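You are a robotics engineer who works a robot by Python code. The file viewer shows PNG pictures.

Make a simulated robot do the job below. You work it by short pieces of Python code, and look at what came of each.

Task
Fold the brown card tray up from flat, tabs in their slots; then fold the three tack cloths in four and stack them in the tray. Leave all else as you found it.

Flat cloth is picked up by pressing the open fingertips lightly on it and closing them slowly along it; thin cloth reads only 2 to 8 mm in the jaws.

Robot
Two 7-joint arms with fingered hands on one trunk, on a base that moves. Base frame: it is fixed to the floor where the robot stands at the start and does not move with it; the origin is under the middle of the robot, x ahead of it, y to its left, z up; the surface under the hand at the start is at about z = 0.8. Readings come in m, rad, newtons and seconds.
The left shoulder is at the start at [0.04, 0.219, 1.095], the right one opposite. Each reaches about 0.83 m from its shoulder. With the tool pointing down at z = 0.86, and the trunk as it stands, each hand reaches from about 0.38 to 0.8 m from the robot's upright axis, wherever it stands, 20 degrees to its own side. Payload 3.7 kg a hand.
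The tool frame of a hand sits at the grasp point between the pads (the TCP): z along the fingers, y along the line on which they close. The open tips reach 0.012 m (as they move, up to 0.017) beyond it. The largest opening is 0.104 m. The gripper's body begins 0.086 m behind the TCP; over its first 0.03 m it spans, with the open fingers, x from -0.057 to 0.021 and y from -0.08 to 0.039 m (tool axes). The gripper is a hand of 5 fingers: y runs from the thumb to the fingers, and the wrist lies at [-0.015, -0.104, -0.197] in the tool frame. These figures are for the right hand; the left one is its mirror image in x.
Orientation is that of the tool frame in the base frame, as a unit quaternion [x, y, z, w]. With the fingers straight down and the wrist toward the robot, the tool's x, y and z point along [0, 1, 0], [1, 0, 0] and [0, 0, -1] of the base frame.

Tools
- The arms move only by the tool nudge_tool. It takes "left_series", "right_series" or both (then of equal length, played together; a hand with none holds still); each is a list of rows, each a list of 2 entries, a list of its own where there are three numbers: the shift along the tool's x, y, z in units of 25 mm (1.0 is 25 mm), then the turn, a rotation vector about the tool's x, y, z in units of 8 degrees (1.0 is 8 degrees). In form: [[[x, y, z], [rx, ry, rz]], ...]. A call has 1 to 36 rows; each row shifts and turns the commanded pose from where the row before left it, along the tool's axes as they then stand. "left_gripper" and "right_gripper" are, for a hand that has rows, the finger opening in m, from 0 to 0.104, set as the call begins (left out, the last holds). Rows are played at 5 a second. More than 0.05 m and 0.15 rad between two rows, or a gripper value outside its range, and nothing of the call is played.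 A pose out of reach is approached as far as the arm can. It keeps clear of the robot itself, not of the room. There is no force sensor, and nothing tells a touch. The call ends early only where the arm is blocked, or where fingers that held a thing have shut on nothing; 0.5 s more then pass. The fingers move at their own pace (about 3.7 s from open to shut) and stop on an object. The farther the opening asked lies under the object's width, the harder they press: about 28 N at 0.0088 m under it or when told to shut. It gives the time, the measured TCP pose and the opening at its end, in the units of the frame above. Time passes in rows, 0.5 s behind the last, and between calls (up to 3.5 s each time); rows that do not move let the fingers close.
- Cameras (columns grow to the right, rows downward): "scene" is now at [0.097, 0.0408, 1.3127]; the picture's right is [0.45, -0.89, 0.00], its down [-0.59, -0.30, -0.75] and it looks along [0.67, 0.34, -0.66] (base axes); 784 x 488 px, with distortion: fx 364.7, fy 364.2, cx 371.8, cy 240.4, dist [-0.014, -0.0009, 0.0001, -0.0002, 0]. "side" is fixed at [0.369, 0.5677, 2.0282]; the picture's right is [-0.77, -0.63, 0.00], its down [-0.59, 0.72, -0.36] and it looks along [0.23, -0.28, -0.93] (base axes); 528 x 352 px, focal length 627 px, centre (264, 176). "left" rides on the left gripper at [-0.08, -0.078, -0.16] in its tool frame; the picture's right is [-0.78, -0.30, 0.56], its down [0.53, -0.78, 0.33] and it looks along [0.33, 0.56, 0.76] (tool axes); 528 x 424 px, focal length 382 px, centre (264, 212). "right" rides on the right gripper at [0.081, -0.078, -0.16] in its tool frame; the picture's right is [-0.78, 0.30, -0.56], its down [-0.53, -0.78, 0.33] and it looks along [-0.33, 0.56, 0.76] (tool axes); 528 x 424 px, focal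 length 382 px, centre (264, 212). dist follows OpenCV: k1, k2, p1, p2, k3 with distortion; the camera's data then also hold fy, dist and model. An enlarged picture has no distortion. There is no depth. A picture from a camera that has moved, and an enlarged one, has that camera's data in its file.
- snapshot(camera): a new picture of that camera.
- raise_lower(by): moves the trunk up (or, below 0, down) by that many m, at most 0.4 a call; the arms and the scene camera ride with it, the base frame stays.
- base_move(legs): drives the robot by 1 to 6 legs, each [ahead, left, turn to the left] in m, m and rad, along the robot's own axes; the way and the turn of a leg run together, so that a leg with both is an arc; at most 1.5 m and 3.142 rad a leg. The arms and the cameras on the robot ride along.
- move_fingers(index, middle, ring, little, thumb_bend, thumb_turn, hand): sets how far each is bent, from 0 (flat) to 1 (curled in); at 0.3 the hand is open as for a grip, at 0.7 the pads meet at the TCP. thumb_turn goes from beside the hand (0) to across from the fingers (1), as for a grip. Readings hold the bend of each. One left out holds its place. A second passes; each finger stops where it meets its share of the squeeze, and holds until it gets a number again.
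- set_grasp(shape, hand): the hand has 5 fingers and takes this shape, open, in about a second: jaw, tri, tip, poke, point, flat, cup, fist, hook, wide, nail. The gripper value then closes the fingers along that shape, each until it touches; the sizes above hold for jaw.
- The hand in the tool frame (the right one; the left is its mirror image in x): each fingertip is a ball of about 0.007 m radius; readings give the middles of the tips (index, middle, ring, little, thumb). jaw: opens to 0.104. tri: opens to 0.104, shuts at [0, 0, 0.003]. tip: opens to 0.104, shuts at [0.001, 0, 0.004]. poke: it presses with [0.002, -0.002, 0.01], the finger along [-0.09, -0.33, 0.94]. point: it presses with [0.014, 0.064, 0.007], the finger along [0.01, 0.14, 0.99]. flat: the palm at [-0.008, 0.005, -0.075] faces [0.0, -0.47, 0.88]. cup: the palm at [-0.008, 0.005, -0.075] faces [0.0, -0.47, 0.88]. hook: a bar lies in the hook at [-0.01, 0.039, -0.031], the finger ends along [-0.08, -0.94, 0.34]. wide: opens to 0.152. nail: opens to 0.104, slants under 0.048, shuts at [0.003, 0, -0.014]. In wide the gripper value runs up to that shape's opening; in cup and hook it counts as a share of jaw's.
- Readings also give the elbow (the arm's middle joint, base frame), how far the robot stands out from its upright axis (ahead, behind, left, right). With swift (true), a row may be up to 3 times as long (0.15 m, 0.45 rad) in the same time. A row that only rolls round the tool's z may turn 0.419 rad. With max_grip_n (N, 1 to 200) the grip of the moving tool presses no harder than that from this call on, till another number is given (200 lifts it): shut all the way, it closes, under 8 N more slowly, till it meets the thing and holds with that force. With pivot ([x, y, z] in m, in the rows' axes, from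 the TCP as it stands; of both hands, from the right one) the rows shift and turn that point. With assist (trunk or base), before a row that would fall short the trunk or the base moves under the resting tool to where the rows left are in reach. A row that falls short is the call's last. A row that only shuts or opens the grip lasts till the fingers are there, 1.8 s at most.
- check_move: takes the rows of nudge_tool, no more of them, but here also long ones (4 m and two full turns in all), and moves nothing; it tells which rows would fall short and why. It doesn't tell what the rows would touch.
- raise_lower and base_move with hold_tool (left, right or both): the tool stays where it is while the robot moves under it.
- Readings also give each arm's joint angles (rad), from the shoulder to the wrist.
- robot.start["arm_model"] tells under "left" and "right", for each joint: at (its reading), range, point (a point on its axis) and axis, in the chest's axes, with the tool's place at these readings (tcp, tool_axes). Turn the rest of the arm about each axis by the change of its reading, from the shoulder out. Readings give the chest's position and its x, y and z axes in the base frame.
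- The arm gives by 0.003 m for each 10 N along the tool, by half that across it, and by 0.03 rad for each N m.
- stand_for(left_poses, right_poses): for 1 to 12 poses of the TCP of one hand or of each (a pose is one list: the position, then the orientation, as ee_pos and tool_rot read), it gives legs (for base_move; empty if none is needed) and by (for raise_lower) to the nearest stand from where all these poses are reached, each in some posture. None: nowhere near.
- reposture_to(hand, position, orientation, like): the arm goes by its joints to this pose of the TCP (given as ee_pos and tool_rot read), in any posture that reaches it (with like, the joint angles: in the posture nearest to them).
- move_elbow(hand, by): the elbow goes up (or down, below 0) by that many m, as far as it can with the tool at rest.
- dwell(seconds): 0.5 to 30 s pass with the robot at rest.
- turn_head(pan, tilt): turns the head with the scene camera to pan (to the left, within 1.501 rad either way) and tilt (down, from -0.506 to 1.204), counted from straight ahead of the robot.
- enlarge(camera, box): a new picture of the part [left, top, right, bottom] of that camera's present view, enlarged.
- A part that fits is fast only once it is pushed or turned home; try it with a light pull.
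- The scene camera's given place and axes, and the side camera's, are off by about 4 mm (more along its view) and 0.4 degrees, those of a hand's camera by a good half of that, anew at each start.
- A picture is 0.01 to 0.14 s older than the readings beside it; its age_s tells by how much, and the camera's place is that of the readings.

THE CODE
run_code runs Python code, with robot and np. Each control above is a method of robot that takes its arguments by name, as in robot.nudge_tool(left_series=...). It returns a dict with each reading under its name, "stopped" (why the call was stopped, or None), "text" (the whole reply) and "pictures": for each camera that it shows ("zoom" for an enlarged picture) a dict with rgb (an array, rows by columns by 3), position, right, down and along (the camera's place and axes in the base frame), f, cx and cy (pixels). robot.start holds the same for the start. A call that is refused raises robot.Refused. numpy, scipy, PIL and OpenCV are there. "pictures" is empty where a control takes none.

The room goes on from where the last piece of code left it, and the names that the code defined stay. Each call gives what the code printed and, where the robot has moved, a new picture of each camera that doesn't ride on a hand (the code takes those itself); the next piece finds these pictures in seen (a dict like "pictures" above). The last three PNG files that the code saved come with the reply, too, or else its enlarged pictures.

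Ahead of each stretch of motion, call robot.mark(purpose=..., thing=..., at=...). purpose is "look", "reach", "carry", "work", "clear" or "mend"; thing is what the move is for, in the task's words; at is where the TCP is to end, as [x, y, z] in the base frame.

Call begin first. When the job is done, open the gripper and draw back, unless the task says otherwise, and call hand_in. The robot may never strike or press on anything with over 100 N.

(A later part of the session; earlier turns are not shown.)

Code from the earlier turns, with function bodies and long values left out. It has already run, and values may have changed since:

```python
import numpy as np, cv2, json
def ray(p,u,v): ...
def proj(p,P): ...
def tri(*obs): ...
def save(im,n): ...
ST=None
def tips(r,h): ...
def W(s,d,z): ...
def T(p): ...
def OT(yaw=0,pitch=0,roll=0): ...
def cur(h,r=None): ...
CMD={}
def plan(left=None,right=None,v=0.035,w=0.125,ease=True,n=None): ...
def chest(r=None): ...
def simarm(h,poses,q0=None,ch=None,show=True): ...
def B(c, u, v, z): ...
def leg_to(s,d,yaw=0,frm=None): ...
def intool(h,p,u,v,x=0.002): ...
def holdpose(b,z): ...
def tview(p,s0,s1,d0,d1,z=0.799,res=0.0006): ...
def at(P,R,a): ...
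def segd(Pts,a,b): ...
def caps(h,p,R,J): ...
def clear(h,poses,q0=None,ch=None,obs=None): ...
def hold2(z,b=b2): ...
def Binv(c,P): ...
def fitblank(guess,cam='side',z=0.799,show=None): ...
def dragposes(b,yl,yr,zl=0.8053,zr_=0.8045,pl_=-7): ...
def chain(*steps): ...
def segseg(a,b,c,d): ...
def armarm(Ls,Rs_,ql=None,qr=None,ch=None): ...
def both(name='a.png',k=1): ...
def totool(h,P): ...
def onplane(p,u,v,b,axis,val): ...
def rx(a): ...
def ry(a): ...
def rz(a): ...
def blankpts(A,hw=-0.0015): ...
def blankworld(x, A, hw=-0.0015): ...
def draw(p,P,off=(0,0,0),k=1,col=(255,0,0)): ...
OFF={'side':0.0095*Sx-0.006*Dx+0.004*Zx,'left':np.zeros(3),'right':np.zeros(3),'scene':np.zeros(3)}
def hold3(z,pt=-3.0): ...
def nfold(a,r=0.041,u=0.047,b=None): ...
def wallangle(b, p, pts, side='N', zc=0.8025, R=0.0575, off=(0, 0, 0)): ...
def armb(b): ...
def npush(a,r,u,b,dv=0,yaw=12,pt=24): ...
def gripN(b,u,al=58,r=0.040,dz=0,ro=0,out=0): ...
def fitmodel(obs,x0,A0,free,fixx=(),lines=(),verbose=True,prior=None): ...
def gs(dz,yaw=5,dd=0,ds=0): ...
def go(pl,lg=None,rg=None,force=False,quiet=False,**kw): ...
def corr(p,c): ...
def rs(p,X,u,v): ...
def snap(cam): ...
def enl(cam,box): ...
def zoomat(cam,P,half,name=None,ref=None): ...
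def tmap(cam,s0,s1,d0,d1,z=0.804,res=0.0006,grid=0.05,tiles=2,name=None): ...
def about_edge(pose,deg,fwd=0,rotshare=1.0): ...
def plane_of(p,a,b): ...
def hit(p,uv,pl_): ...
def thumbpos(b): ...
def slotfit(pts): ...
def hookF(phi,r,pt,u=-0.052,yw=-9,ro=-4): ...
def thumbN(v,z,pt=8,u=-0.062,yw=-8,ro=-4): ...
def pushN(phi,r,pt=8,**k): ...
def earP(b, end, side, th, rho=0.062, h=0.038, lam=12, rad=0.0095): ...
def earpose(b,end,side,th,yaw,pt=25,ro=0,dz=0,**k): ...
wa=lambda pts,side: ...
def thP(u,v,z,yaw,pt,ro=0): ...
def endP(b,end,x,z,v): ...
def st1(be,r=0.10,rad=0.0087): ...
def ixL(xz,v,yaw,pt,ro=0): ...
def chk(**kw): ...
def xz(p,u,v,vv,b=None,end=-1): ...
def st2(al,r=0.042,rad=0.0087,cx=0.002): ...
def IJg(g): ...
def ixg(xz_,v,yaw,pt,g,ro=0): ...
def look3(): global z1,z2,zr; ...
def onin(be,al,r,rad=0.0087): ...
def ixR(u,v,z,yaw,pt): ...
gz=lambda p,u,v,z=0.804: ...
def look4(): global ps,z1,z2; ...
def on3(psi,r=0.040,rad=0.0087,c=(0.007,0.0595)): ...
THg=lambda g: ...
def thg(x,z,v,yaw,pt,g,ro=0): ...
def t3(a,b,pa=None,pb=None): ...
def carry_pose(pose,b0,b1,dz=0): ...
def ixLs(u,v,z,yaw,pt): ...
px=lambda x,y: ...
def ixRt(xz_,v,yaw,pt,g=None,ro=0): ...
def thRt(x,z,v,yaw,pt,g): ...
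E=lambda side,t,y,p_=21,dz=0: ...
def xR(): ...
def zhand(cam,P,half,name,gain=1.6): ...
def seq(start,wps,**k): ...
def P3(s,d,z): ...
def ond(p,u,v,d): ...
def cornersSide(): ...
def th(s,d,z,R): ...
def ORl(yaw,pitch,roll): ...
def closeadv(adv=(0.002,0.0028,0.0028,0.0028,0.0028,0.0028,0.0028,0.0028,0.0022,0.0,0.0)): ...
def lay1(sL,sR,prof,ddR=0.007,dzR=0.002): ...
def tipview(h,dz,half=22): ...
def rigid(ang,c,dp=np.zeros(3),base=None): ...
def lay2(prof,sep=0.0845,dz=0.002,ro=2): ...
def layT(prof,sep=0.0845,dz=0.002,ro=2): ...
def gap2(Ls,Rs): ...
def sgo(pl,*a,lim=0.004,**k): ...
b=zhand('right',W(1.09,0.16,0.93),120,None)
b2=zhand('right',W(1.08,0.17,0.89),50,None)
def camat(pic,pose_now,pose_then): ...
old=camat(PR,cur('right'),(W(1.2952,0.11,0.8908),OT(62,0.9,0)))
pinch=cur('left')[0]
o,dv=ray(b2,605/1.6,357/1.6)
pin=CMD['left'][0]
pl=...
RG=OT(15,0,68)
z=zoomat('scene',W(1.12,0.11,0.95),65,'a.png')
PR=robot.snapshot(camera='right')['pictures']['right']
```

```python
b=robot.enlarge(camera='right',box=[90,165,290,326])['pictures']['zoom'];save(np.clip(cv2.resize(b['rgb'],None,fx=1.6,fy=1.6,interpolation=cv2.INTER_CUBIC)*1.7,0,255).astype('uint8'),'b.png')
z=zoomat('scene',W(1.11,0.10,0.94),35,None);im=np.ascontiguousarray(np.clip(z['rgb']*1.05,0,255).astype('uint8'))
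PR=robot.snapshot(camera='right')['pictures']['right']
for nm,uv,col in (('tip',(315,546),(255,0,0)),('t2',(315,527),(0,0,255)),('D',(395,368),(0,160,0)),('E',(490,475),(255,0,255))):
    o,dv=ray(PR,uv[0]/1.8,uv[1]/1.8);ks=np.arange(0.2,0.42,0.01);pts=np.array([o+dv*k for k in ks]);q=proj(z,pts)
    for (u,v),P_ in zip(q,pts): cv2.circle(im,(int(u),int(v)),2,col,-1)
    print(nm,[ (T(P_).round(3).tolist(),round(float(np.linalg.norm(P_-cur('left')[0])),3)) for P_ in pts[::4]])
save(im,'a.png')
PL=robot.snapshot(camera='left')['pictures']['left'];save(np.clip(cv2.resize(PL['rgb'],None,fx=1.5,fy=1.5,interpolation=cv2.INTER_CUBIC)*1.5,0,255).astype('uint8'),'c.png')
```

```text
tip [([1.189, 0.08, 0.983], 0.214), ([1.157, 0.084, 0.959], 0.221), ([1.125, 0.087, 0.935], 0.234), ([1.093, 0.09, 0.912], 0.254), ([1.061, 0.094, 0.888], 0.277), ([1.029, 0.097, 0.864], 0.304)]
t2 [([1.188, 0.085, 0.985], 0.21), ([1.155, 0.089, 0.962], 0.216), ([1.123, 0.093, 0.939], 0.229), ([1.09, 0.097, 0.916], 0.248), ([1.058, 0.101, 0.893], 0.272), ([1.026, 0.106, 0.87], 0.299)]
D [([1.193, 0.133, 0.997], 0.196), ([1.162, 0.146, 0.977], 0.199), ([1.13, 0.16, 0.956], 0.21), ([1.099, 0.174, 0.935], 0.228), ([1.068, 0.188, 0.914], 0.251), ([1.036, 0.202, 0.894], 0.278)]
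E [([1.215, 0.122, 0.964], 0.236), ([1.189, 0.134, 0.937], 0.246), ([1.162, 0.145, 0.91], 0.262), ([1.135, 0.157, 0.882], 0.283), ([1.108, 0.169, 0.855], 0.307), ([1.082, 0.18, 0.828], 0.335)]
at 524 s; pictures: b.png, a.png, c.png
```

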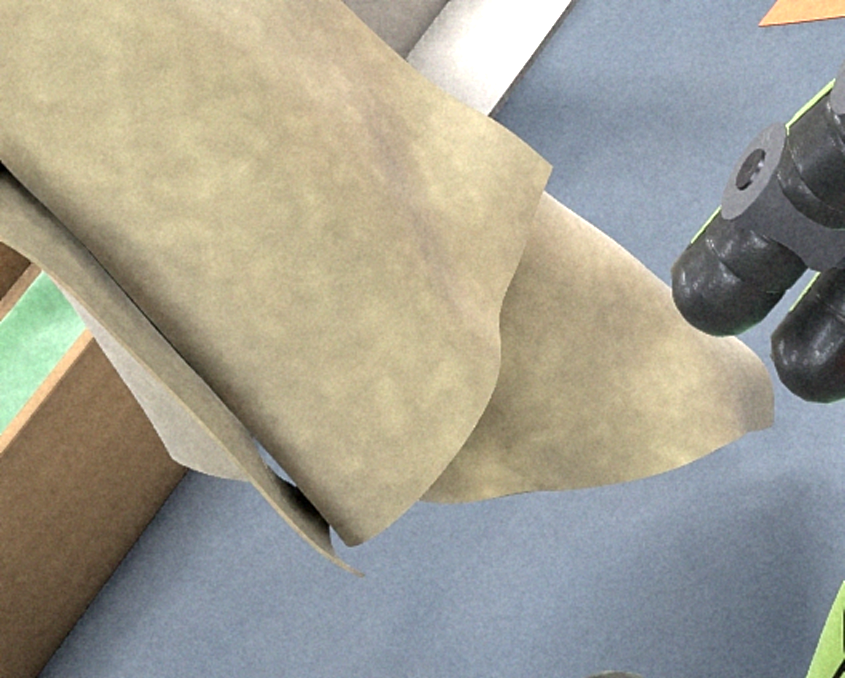

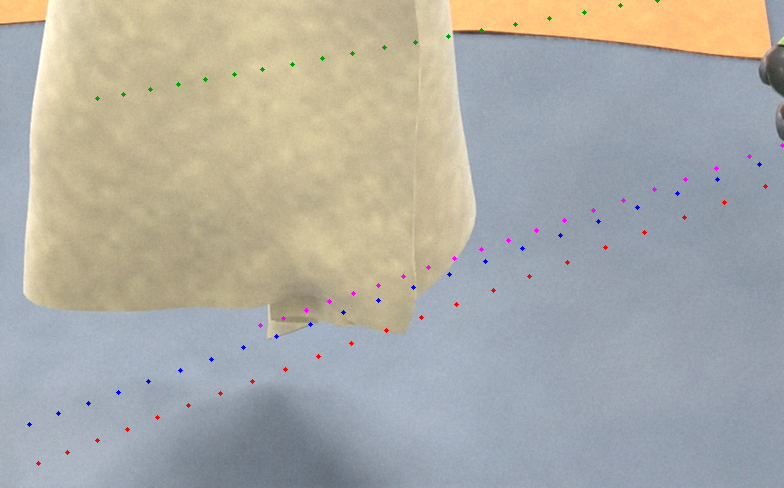

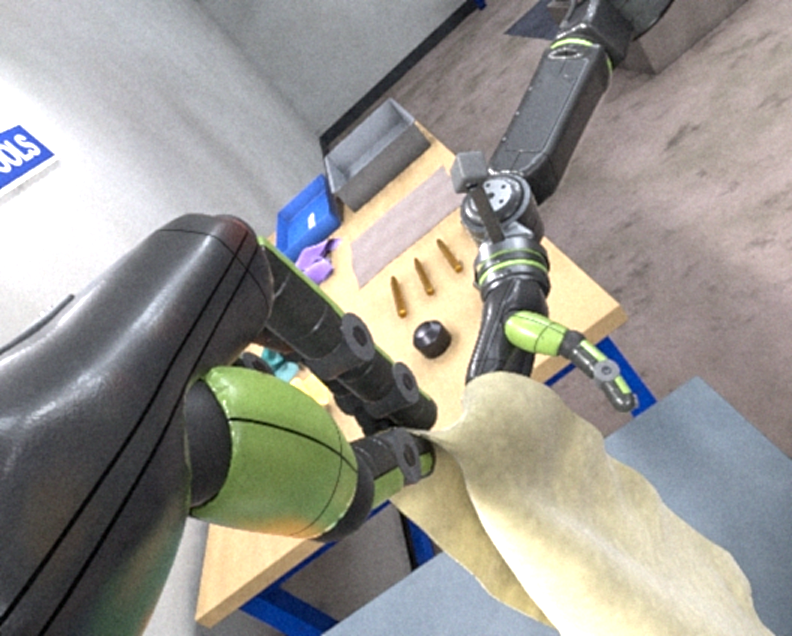

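```python
pl=chain(dict(left=[(W(1.078,0.20,1.158),OT(-66,25,0)),(W(1.07,0.25,1.15),OT(-35,25,0))],right=[(W(1.27,0.10,0.945),OT(12,0,35)),(W(1.31,0.09,0.92),OT(10,0,0))],w=0.11),
         dict(left=[(W(1.066,0.225,1.085),OT(-35,25,0)),(W(1.058,0.175,1.015),OT(-35,25,0)),(W(1.048,0.11,0.945),OT(-35,25,0)),(W(1.04,0.05,0.89),OT(-35,25,0))],v=0.022))
print(len(pl['left']));clear('left',pl['left']);simarm('left',pl['left'])
r=sgo(pl)
a=tmap('scene',0.92,1.32,-0.02,0.38,z=0.803,res=0.0005,name='a.png');both('b.png')
```

```text
29
left board clearance {'upper': 0.383, 'fore': 0.264, 'wrist': 0.263, 'palm': 0.229, 'fing': 0.215, 'cam': 0.305} lowest elbow 1.10 max err 0.0001 limit margin 0.30
left 0 err 0.0000 q [ 1.69  0.38 -1.26  0.91  2.41 -1.41 -1.07] elb [ 0.79 -0.06  1.2 ] wr [0.91 0.18 1.29] reach 0.565
left 7 err 0.0000 q [ 1.83  0.55 -1.56  1.29  2.01 -0.72 -0.29] elb [ 0.74 -0.09  1.23] wr [0.92 0.13 1.29] reach 0.512
left 14 err 0.0000 q [ 2.02  0.53 -1.97  1.5   1.38 -0.44  0.67] elb [ 0.74 -0.1   1.27] wr [0.95 0.1  1.24] reach 0.473
left 21 err 0.0000 q [ 1.71  0.75 -1.87  1.94  0.57 -0.59  1.23] elb [ 0.68 -0.12  1.18] wr [0.94 0.01 1.12] reach 0.379
left 28 err 0.0000 q [ 1.36  0.89 -1.83  2.22  0.07 -0.77  1.43] elb [ 0.65 -0.15  1.1 ] wr [ 0.93 -0.09  1.02] reach 0.309
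hand gap 0.155 (start 0.191)
t 530.6 chest z 1.1541
left T [1.0393 0.0496 0.8902] err mm [-0.7 -0.4  0.2] rot err [-0.   0.2  0. ] gap 0.0 bend [0.7, 0.71, 0.72, 0.72, 0.69, 1.0] elb [ 0.65  -0.151  1.11 ] 
    q [1.393, 0.878, -1.866, 2.218, 0.066, -0.775, 1.456]
right T [1.3085 0.0901 0.9211] err mm [-1.5  0.1  1.1] rot err [0.1 0.1 0.1] gap 0.0438 bend [0.53, 0.53, 0.52, 0.53, 0.54, 1.0] elb [ 1.574 -0.183  1.173] 
    q [1.693, 0.99, -1.841, 2.014, 1.004, -0.998, 1.047]
at 531 s; pictures: scene, side, a.png, b.png
```

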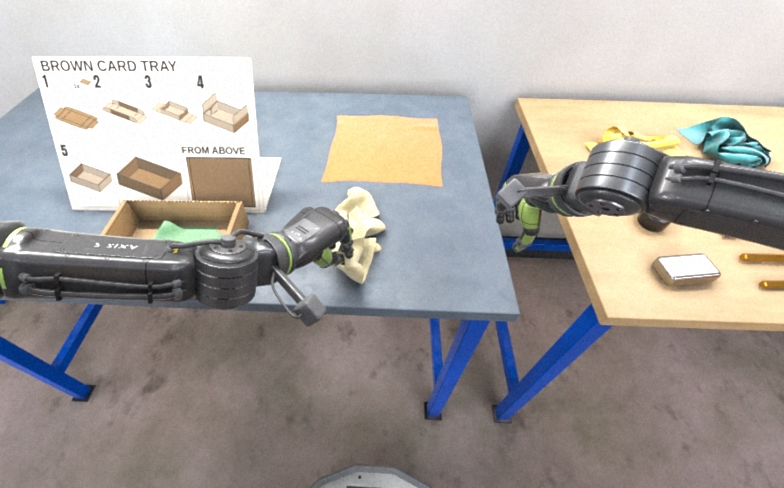

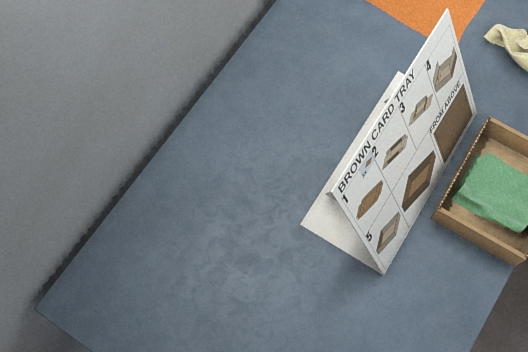

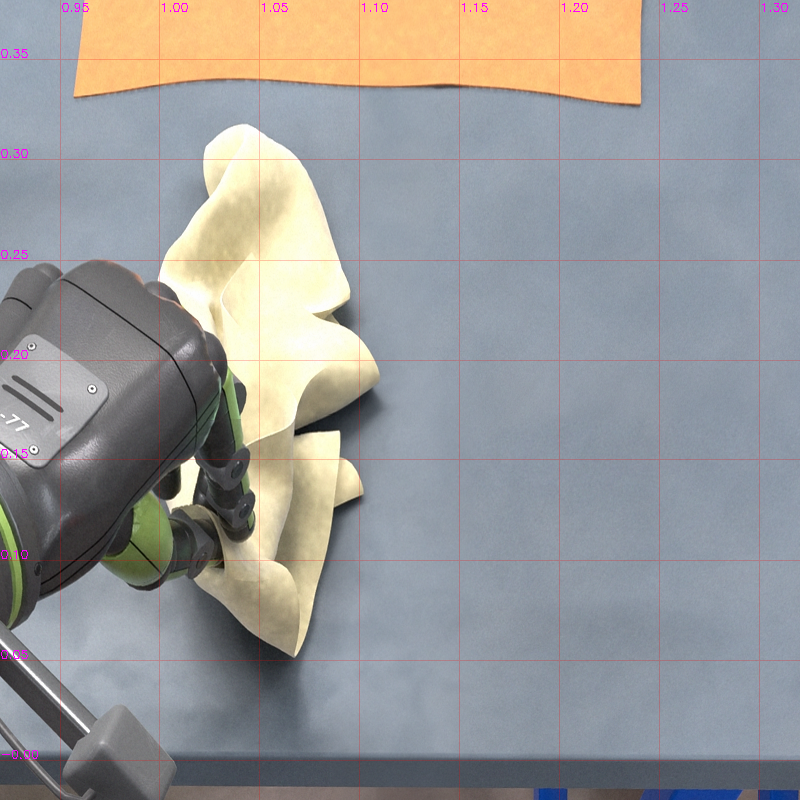

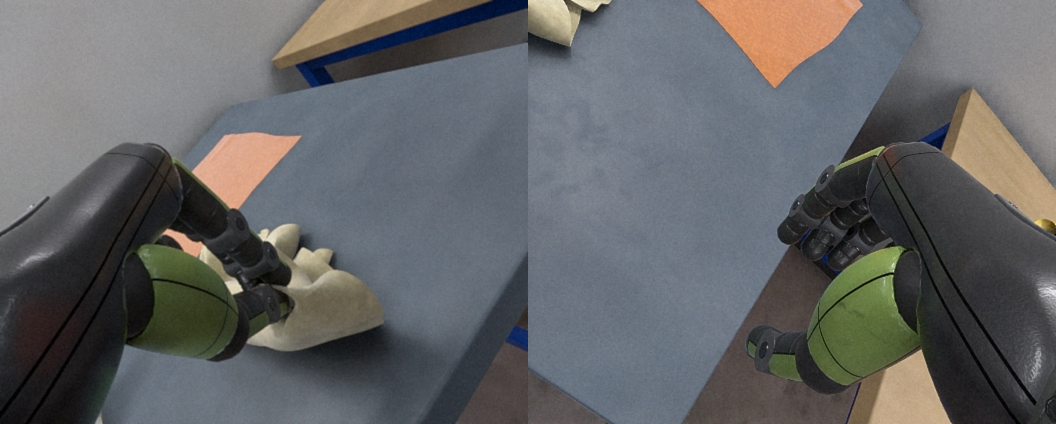

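```python
z=zoomat('scene',W(1.06,0.17,0.83),48,None);save(np.clip(cv2.resize(z['rgb'],None,fx=1.3,fy=1.3,interpolation=cv2.INTER_CUBIC)*0.9,0,255).astype('uint8'),'a.png')
z2=zoomat('side',W(1.04,0.24,0.82),32,None);save(np.clip(cv2.resize(z2['rgb'],None,fx=1.6,fy=1.6,interpolation=cv2.INTER_CUBIC)*1.4,0,255).astype('uint8'),'b.png')
a=robot.enlarge(camera='left',box=[215,200,415,361])['pictures']['zoom'];b=robot.enlarge(camera='right',box=[0,0,100,80])['pictures']['zoom'];save(np.clip(np.hstack([a['rgb'],b['rgb']])*1.5,0,255).astype('uint8'),'c.png')
```

```text
at 531 s; pictures: a.png, b.png, c.png
```

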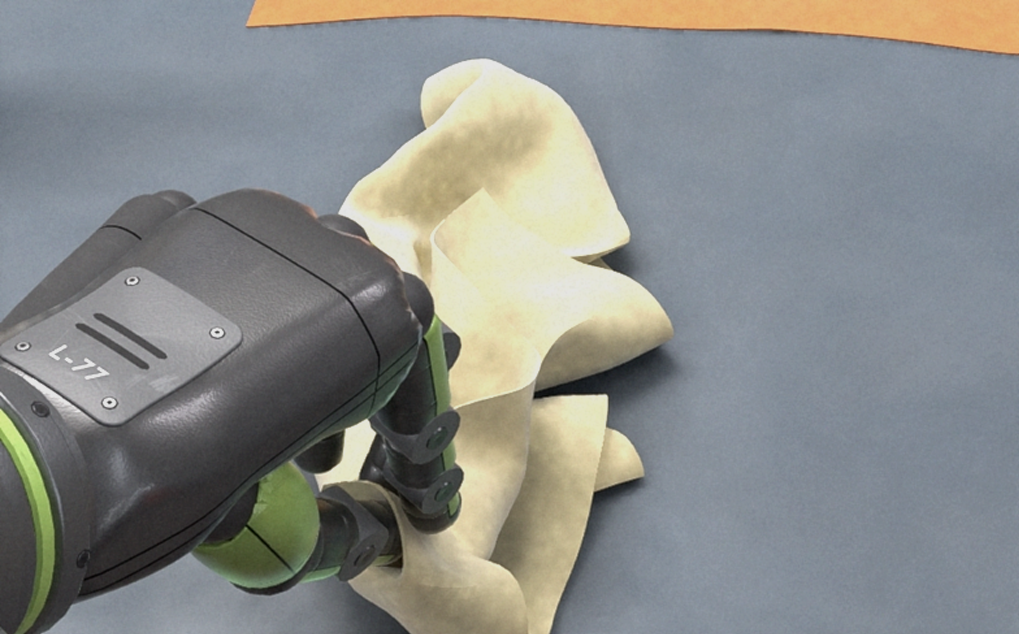

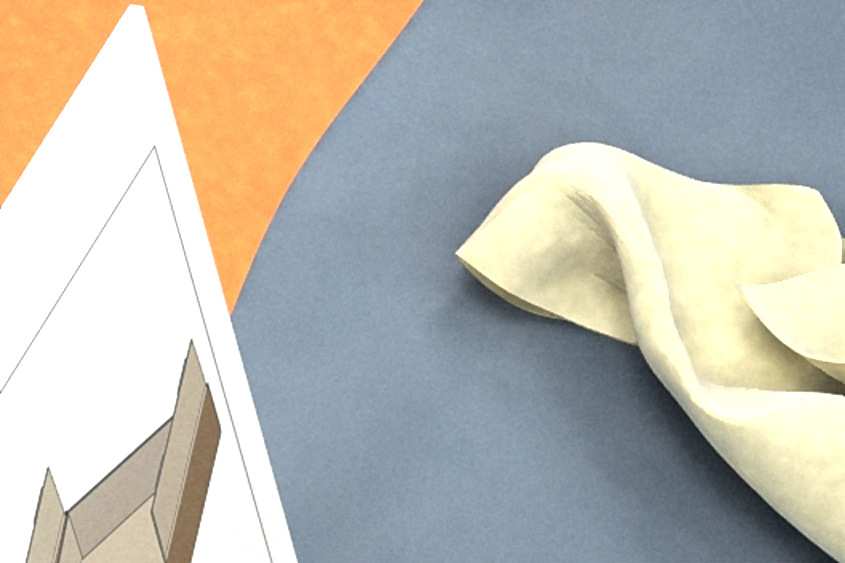

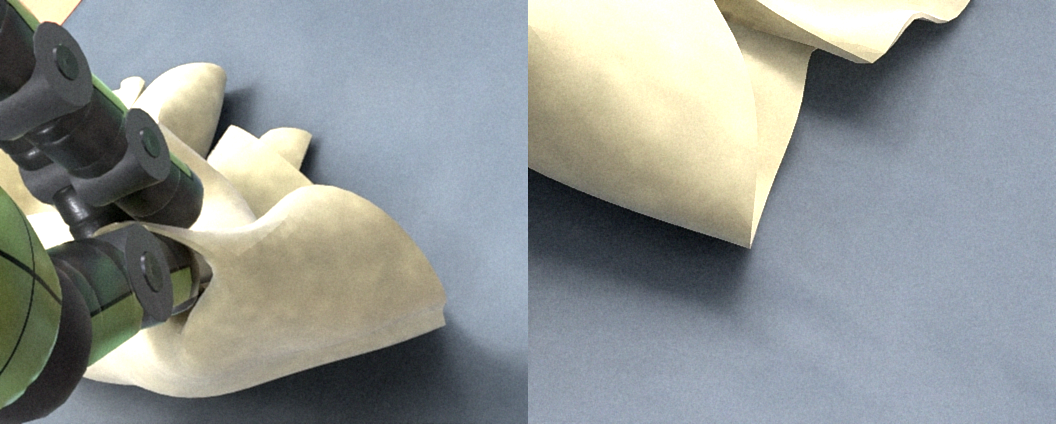

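```python
zs=zoomat('scene',W(1.05,0.22,0.84),22,None);zd=zoomat('side',W(1.05,0.215,0.84),16,None)
zd['position']=zd['position']+OFF['side']
def show(z_,k,g): return np.clip(cv2.resize(z_['rgb'],None,fx=k,fy=k,interpolation=cv2.INTER_CUBIC).astype(float)*g,0,255).astype('uint8')
def gam(im): return (255*(im/255.)**2.2).astype('uint8')
save(gam(zs['rgb']),'a.png');save(gam(show(zd,1.5,1.35)),'b.png')
z2['position']=z2['position']+OFF['side']
for nm,obs in dict(tip=((z,485/1.3,188/1.3),(z2,742/1.6,286/1.6)),lb=((z,433/1.3,235/1.3),(z2,805/1.6,358/1.6)),fold=((z,630/1.3,243/1.3),(z2,818/1.6,190/1.6)),top=((z,485/1.3,60/1.3),(z2,580/1.6,160/1.6)),lf=((z,352/1.3,190/1.3),(z2,705/1.6,410/1.6))).items():
    X,e=tri(*obs);print(nm,T(X).round(3),e,np.linalg.norm(X-cur('left')[0]).round(3))
```

```text
tip [1.048 0.232 0.823] [0.0007, 0.0007] 0.195
lb [1.034 0.209 0.826] [0.0005, 0.0005] 0.172
fold [1.096 0.227 0.808] [0.0012, 0.0012] 0.204
top [1.047 0.282 0.836] [0.0016, 0.0016] 0.239
lf [1.006 0.225 0.828] [0.001, 0.001] 0.189
at 531 s; pictures: a.png, b.png
```

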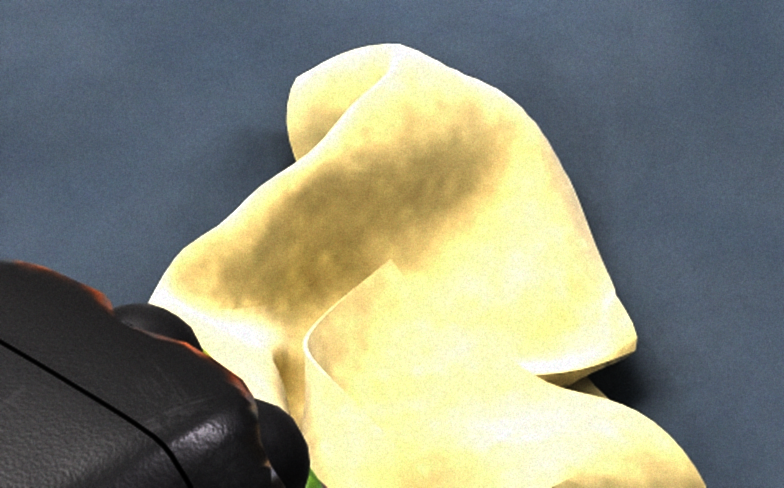

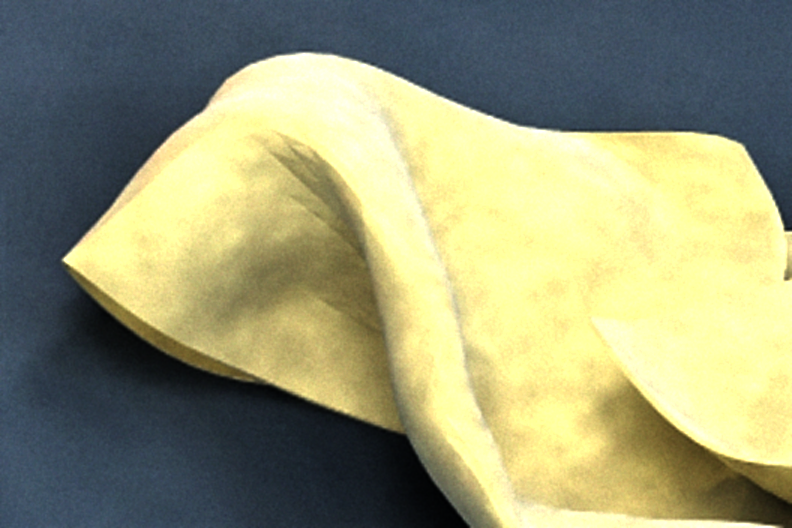

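```python
pl=plan(left=[(W(1.04,0.05,0.96),OT(-35,25,0)),(W(1.04,0.05,1.015),OT(-35,25,0))],right=[(W(1.25,0.15,0.91),OT(42,0,0)),(W(1.17,0.185,0.90),OT(72,0,0))],v=0.022,w=0.125)
r=sgo(pl)
z=zoomat('scene',W(1.06,0.17,0.87),55,None);save(gam(z['rgb']),'a.png')
zd=zoomat('side',W(1.04,0.22,0.84),28,None);zd['position']=zd['position']+OFF['side'];save(gam(show(zd,1.5,1.35)),'b.png')
b=zhand('right',W(1.05,0.19,0.85),130,None);save(show(b,1.5,1.3),'c.png')
```

```text
hand gap 0.113 (start 0.194)
t 533.7 chest z 1.1534
left T [1.0386 0.0492 1.0145] err mm [-1.4 -0.8 -0.5] rot err [-0.3 -0.  -0.1] gap 0.0 bend [0.7, 0.71, 0.72, 0.72, 0.69, 1.0] elb [ 0.642 -0.159  1.193] 
    q [1.78, 0.916, -1.822, 2.328, 0.567, -0.815, 1.302]
right T [1.1704 0.1852 0.9003] err mm [0.4 0.2 0.3] rot err [ 0.2 -0.1  0.1] gap 0.0438 bend [0.53, 0.53, 0.52, 0.53, 0.54, 1.0] elb [ 1.44  -0.077  1.129] 
    q [1.487, 0.445, -1.607, 1.117, 1.96, -0.953, -0.75]
at 534 s; pictures: scene, side, a.png, b.png, c.png
```

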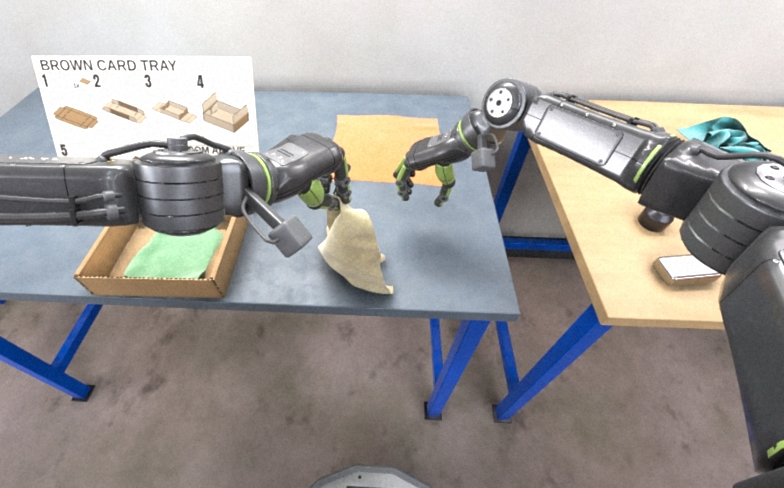

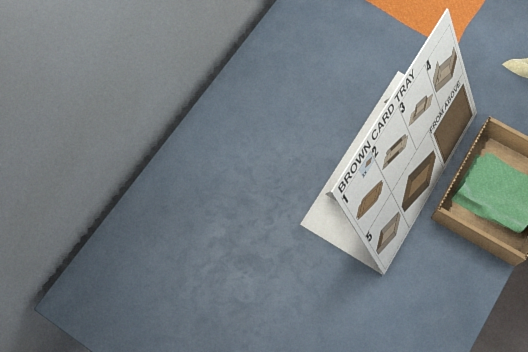

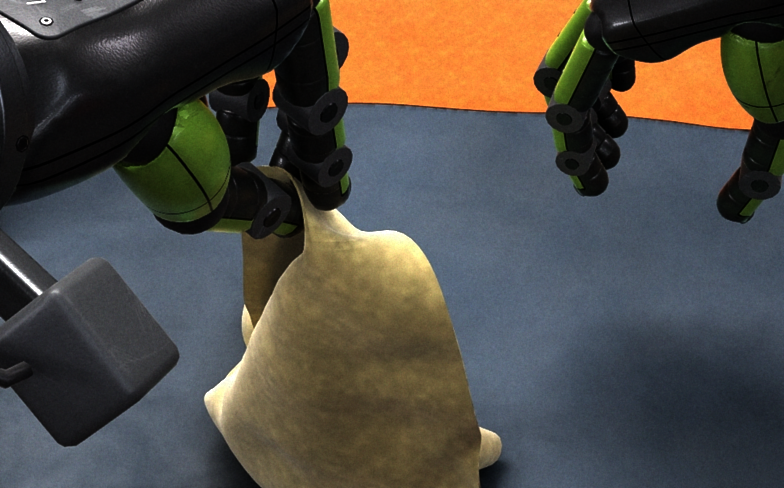

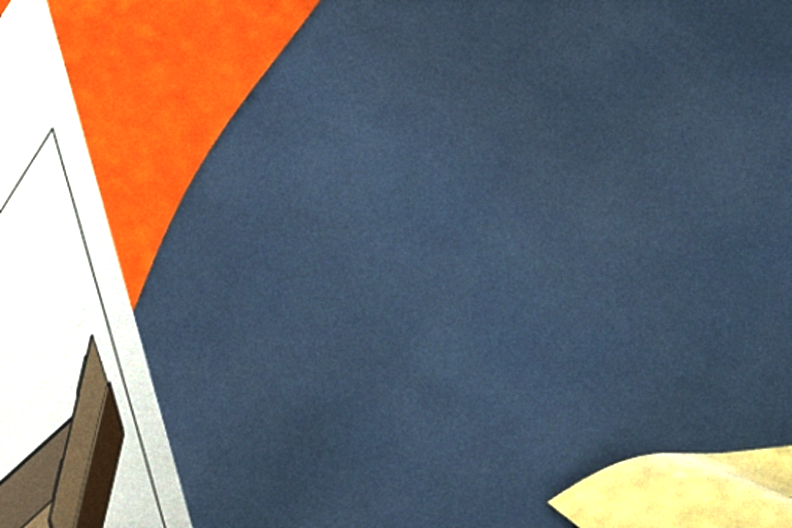

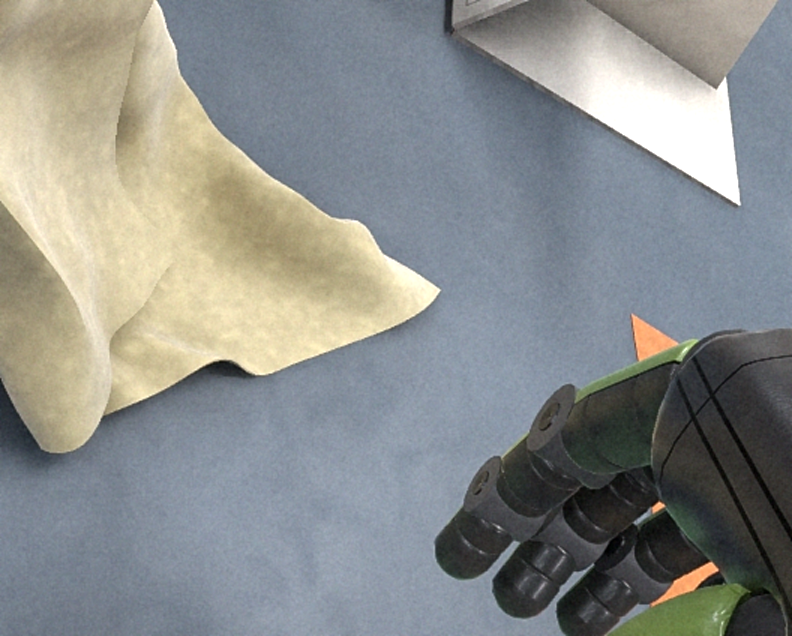

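```python
z=zoomat('scene',W(1.07,0.07,0.85),50,None);save(gam(z['rgb']),'a.png')
a=tmap('scene',0.95,1.20,-0.03,0.2,z=0.803,res=0.0004,name='b.png',grid=0.025)
both('c.png')
```

```text
at 534 s; pictures: a.png, b.png, c.png
```

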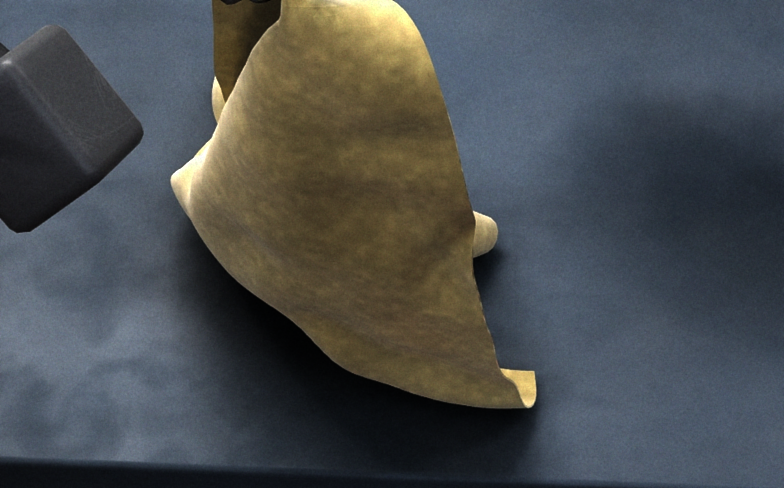

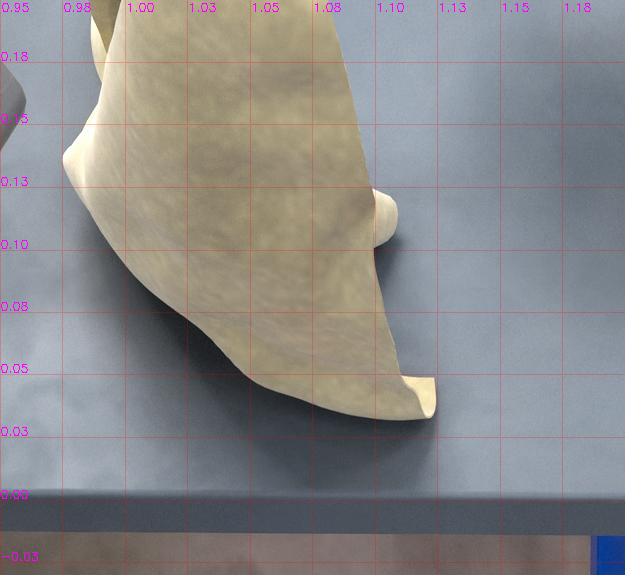

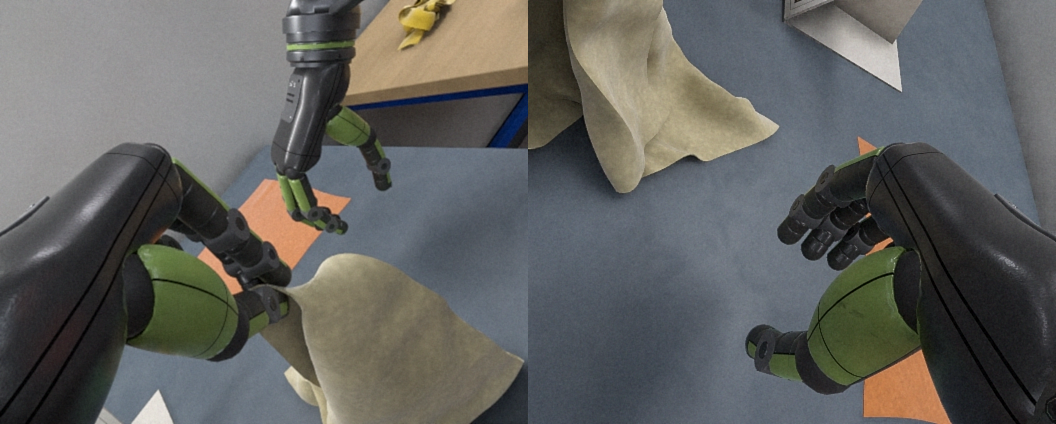

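```python
RG=OT(6,0,50)
pl=plan(left=[(W(1.04,0.055,1.035),OT(-35,25,0))],right=[(W(1.215,0.12,0.905),OT(40,0,22)),(W(1.20,0.045,0.895),RG)],v=0.025,w=0.125)
simarm('right',pl['right'])
r=sgo(pl)
z=zoomat('scene',W(1.11,0.05,0.86),45,None);save(gam(z['rgb']),'a.png')
b=zhand('right',W(1.11,0.05,0.85),130,None);save(show(b,1.5,1.5),'c.png')
```

```text
right 0 err 0.0001 q [ 1.49  0.46 -1.61  1.14  1.96 -0.94 -0.7 ] elb [ 1.45 -0.08  1.13] wr [1.28 0.16 1.1 ] reach 0.536
right 3 err 0.0000 q [ 1.49  0.66 -1.65  1.36  1.97 -0.84 -0.34] elb [ 1.5  -0.11  1.13] wr [1.33 0.13 1.09] reach 0.499
right 6 err 0.0000 q [ 1.49  0.83 -1.71  1.59  1.93 -0.67  0.06] elb [ 1.54 -0.14  1.13] wr [1.36 0.08 1.07] reach 0.456
right 9 err 0.0000 q [ 1.49  0.98 -1.84  1.84  1.75 -0.35  0.54] elb [ 1.57 -0.18  1.13] wr [1.37 0.01 1.04] reach 0.402
right 12 err 0.0000 q [ 1.28  1.08 -1.72  2.02  0.96 -0.25  1.44] elb [ 1.59 -0.21  1.1 ] wr [ 1.37 -0.04  1.01] reach 0.360
hand gap 0.116 (start 0.113)
t 537.0 chest z 1.1562
left T [1.0401 0.0548 1.0347] err mm [ 0.1 -0.2 -0.3] rot err [-0.1  0.1  0. ] gap 0.0 bend [0.7, 0.71, 0.72, 0.72, 0.69, 1.0] elb [ 0.643 -0.159  1.206] 
    q [1.831, 0.909, -1.81, 2.304, 0.653, -0.806, 1.264]
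right T [1.2008 0.0453 0.8956] err mm [0.8 0.3 0.6] rot err [-0.1 -0.1  0.1] gap 0.0438 bend [0.53, 0.53, 0.52, 0.53, 0.54, 1.0] elb [ 1.591 -0.215  1.104] 
    q [1.262, 1.084, -1.702, 2.012, 0.986, -0.253, 1.405]
at 537 s; pictures: scene, side, a.png, c.png
```

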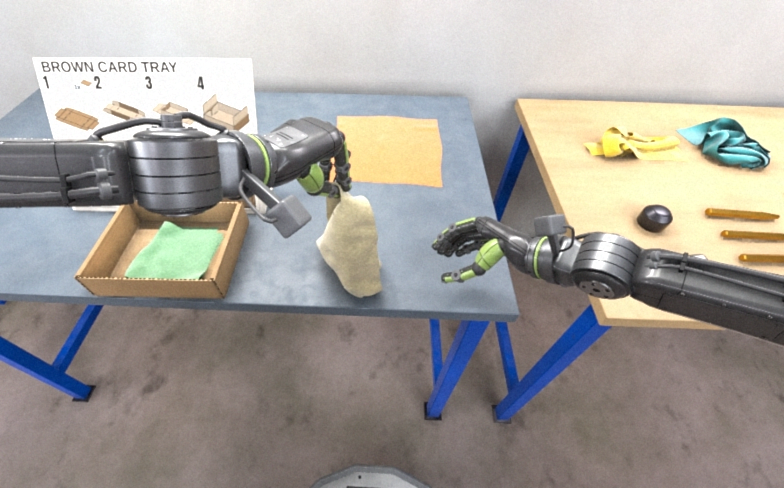

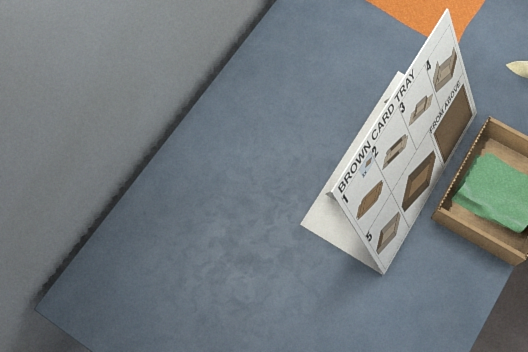

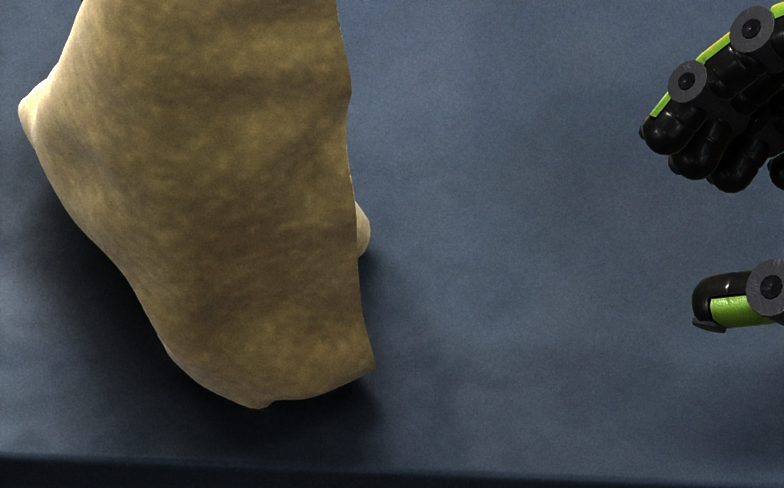

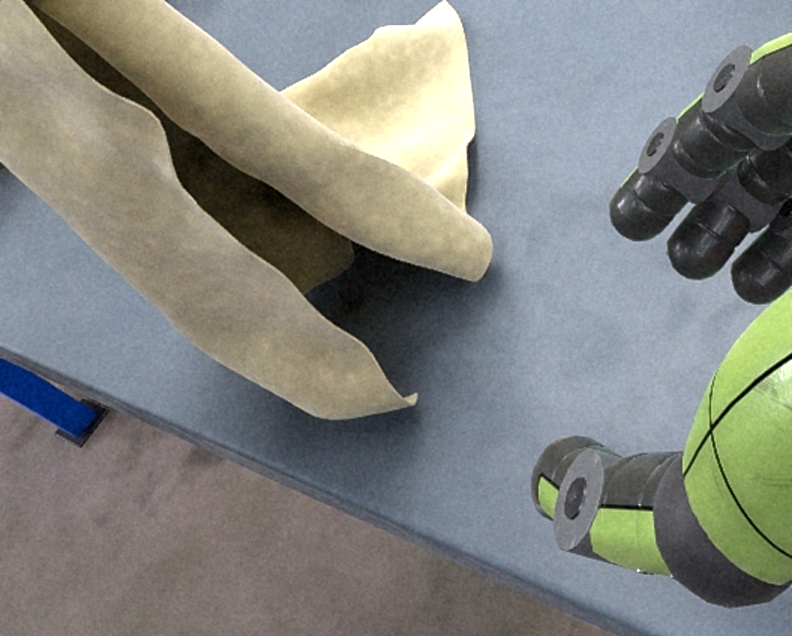

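```python
b['position']=b['position']+OFF['right']
def epi(pa,uv,pb,poly):
    o,dv=ray(pa,*uv);best=None;poly=np.array(poly,float)
    pts=np.vstack([np.linspace(poly[i],poly[i+1],30) for i in range(len(poly)-1)])
    for u,v in pts:
        X,e=tri((pa,*uv),(pb,u,v))
        if best is None or e[0]<best[1][0]: best=(X,e,(u,v))
    return best
edge=[(376,368),(366,330),(360,280),(356,210),(347,140),(351,97),(338,0)]
for uv in ((416,400),(360,342),(305,295),(240,240),(160,120)):
    X,e,px=epi(b,(uv[0]/1.5,uv[1]/1.5),z,edge);print(uv,T(X).round(3),e,np.round(px))
X,e,px=epi(b,(330/1.5,418/1.5),z,[(376,368),(275,400),(260,408),(200,385),(165,345)]);print('hem',T(X).round(3),e,px)
X,e,px=epi(b,(200/1.5,350/1.5),z,[(260,408),(200,385),(165,345),(120,270)]);print('hem2',T(X).round(3),e,px)
X,e,px=epi(b,(490/1.5,262/1.5),z,[(358,200),(370,230),(360,258)]);print('F2',T(X).round(3),e,px)
print([T(t).round(3) for t in tips(ST,'right')])
```

```text
(416, 400) [1.105 0.038 0.813] [0.0, 0.0] [374. 360.]
(360, 342) [1.1   0.04  0.845] [0.0001, 0.0001] [362. 301.]
(305, 295) [1.098 0.039 0.872] [0.0002, 0.0002] [358. 253.]
(240, 240) [1.097 0.037 0.9  ] [0.0002, 0.0002] [355. 203.]
(160, 120) [1.094 0.044 0.937] [0.0001, 0.0001] [350. 104.]
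hem [1.084 0.023 0.818] [0.0, 0.0] (np.float64(309.82758620689657), np.float64(388.9655172413793))
hem2 [1.039 0.024 0.836] [0.0, 0.0] (np.float64(169.82758620689654), np.float64(350.51724137931035))
F2 [1.102 0.091 0.812] [0.0, 0.0] (np.float64(368.9655172413793), np.float64(232.89655172413794))
[array([1.191, 0.074, 0.898]), array([1.201, 0.075, 0.884]), array([1.216, 0.077, 0.875]), array([1.233, 0.081, 0.871]), array([1.202, 0.015, 0.894])]
at 537 s; pictures: none, as the robot has not moved
```

```python
RG=OT(25,0,50);PB=W(1.088,0.033,0.843)
pl=plan(right=[(PB-RG[:,2]*0.05,RG,0.02),(PB,RG,0.011)])
robot.mark(purpose='mend',thing='yellow tack cloth',at=[float(x) for x in PB])
r=sgo(pl,rg=0.032)
z=zoomat('scene',W(1.10,0.04,0.85),35,None);save(z['rgb'],'a.png')
b=zhand('right',PB,90,None);save(show(b,1.5,1.6),'c.png');print([T(t).round(3) for t in tips(ST,'right')])
```

```text
hand gap 0.121 (start 0.178)
t 540.3 chest z 1.1541
right T [1.0878 0.0337 0.8432] err mm [-0.2  0.7  0.2] rot err [-0.1  0.2  0.1] gap 0.0318 bend [0.58, 0.58, 0.57, 0.57, 0.58, 1.0] elb [ 1.511 -0.129  1.077] 
    q [1.281, 0.703, -1.827, 1.74, 1.813, -0.182, 0.496]
[array([1.073, 0.052, 0.845]), array([1.082, 0.056, 0.833]), array([1.094, 0.063, 0.823]), array([1.11 , 0.073, 0.818]), array([1.096, 0.01 , 0.841])]
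at 540 s; pictures: scene, side, a.png, c.png
```

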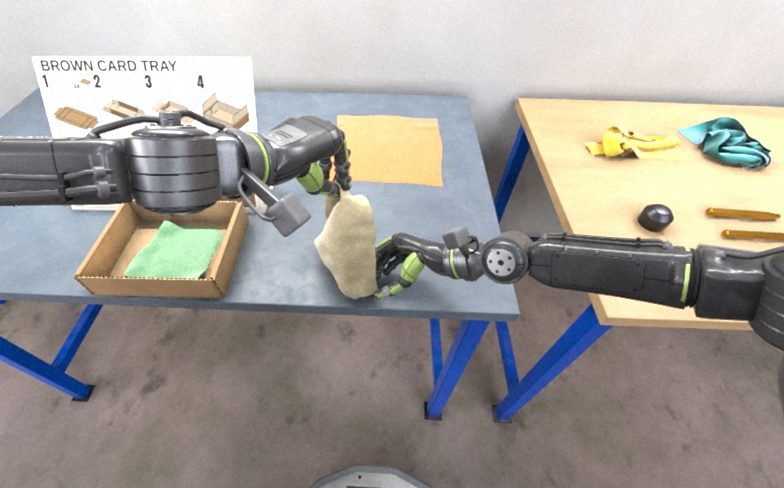

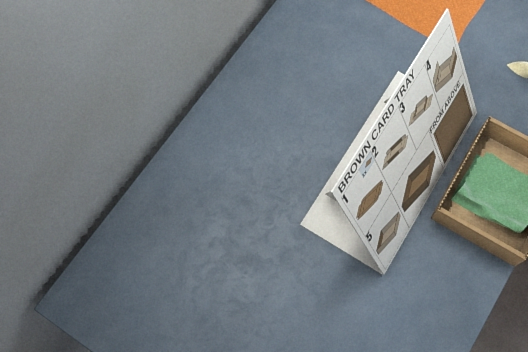

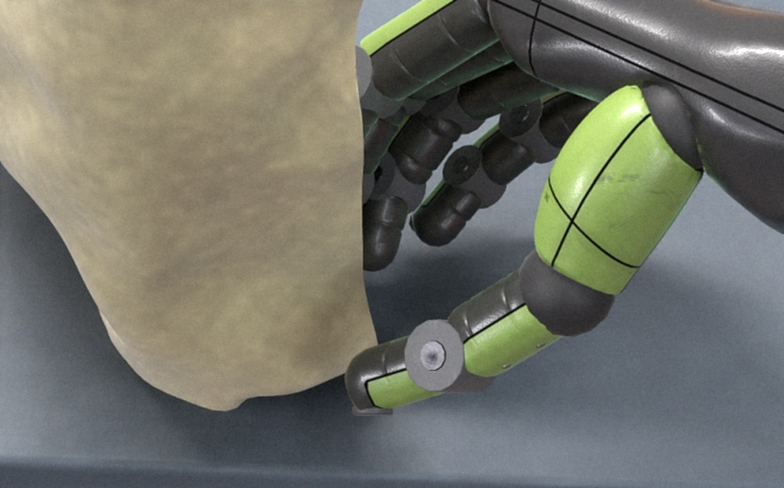

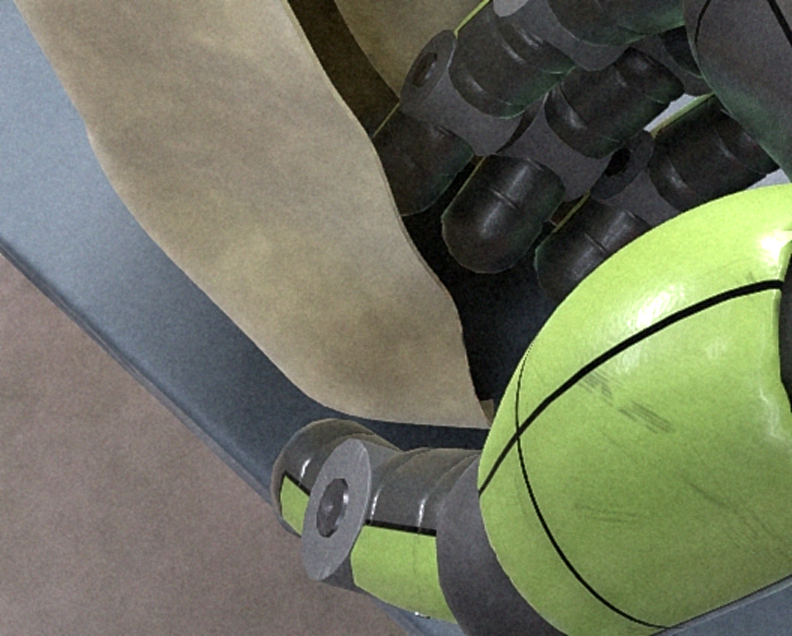

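```python
p0,R0=CMD['right']
r=go({'right':[(p0+R0[:,2]*0.001*min(i+1,3),R0) for i in range(7)]},rg=0)
z=zoomat('scene',W(1.10,0.04,0.85),35,None);save(z['rgb'],'a.png')
b=zhand('right',PB,90,None);save(show(b,1.5,1.6),'c.png');print([T(t).round(3) for t in tips(ST,'right')])
print('pinch distance',np.linalg.norm(cur('left')[0]-cur('right')[0]))
```

```text
t 542.8 chest z 1.1541
right T [1.0857 0.032  0.8421] err mm [-0.2 -0.   1. ] rot err [-0.1  0.2  0.1] gap 0.0 bend [0.69, 0.71, 0.72, 0.72, 0.7, 1.0] elb [ 1.51  -0.127  1.079] 
    q [1.29, 0.696, -1.847, 1.742, 1.799, -0.168, 0.517]
[array([1.077, 0.032, 0.844]), array([1.089, 0.035, 0.831]), array([1.102, 0.04 , 0.822]), array([1.117, 0.049, 0.818]), array([1.084, 0.031, 0.84 ])]
pinch distance 0.19902195858748856
at 544 s; pictures: scene, side, a.png, c.png
```

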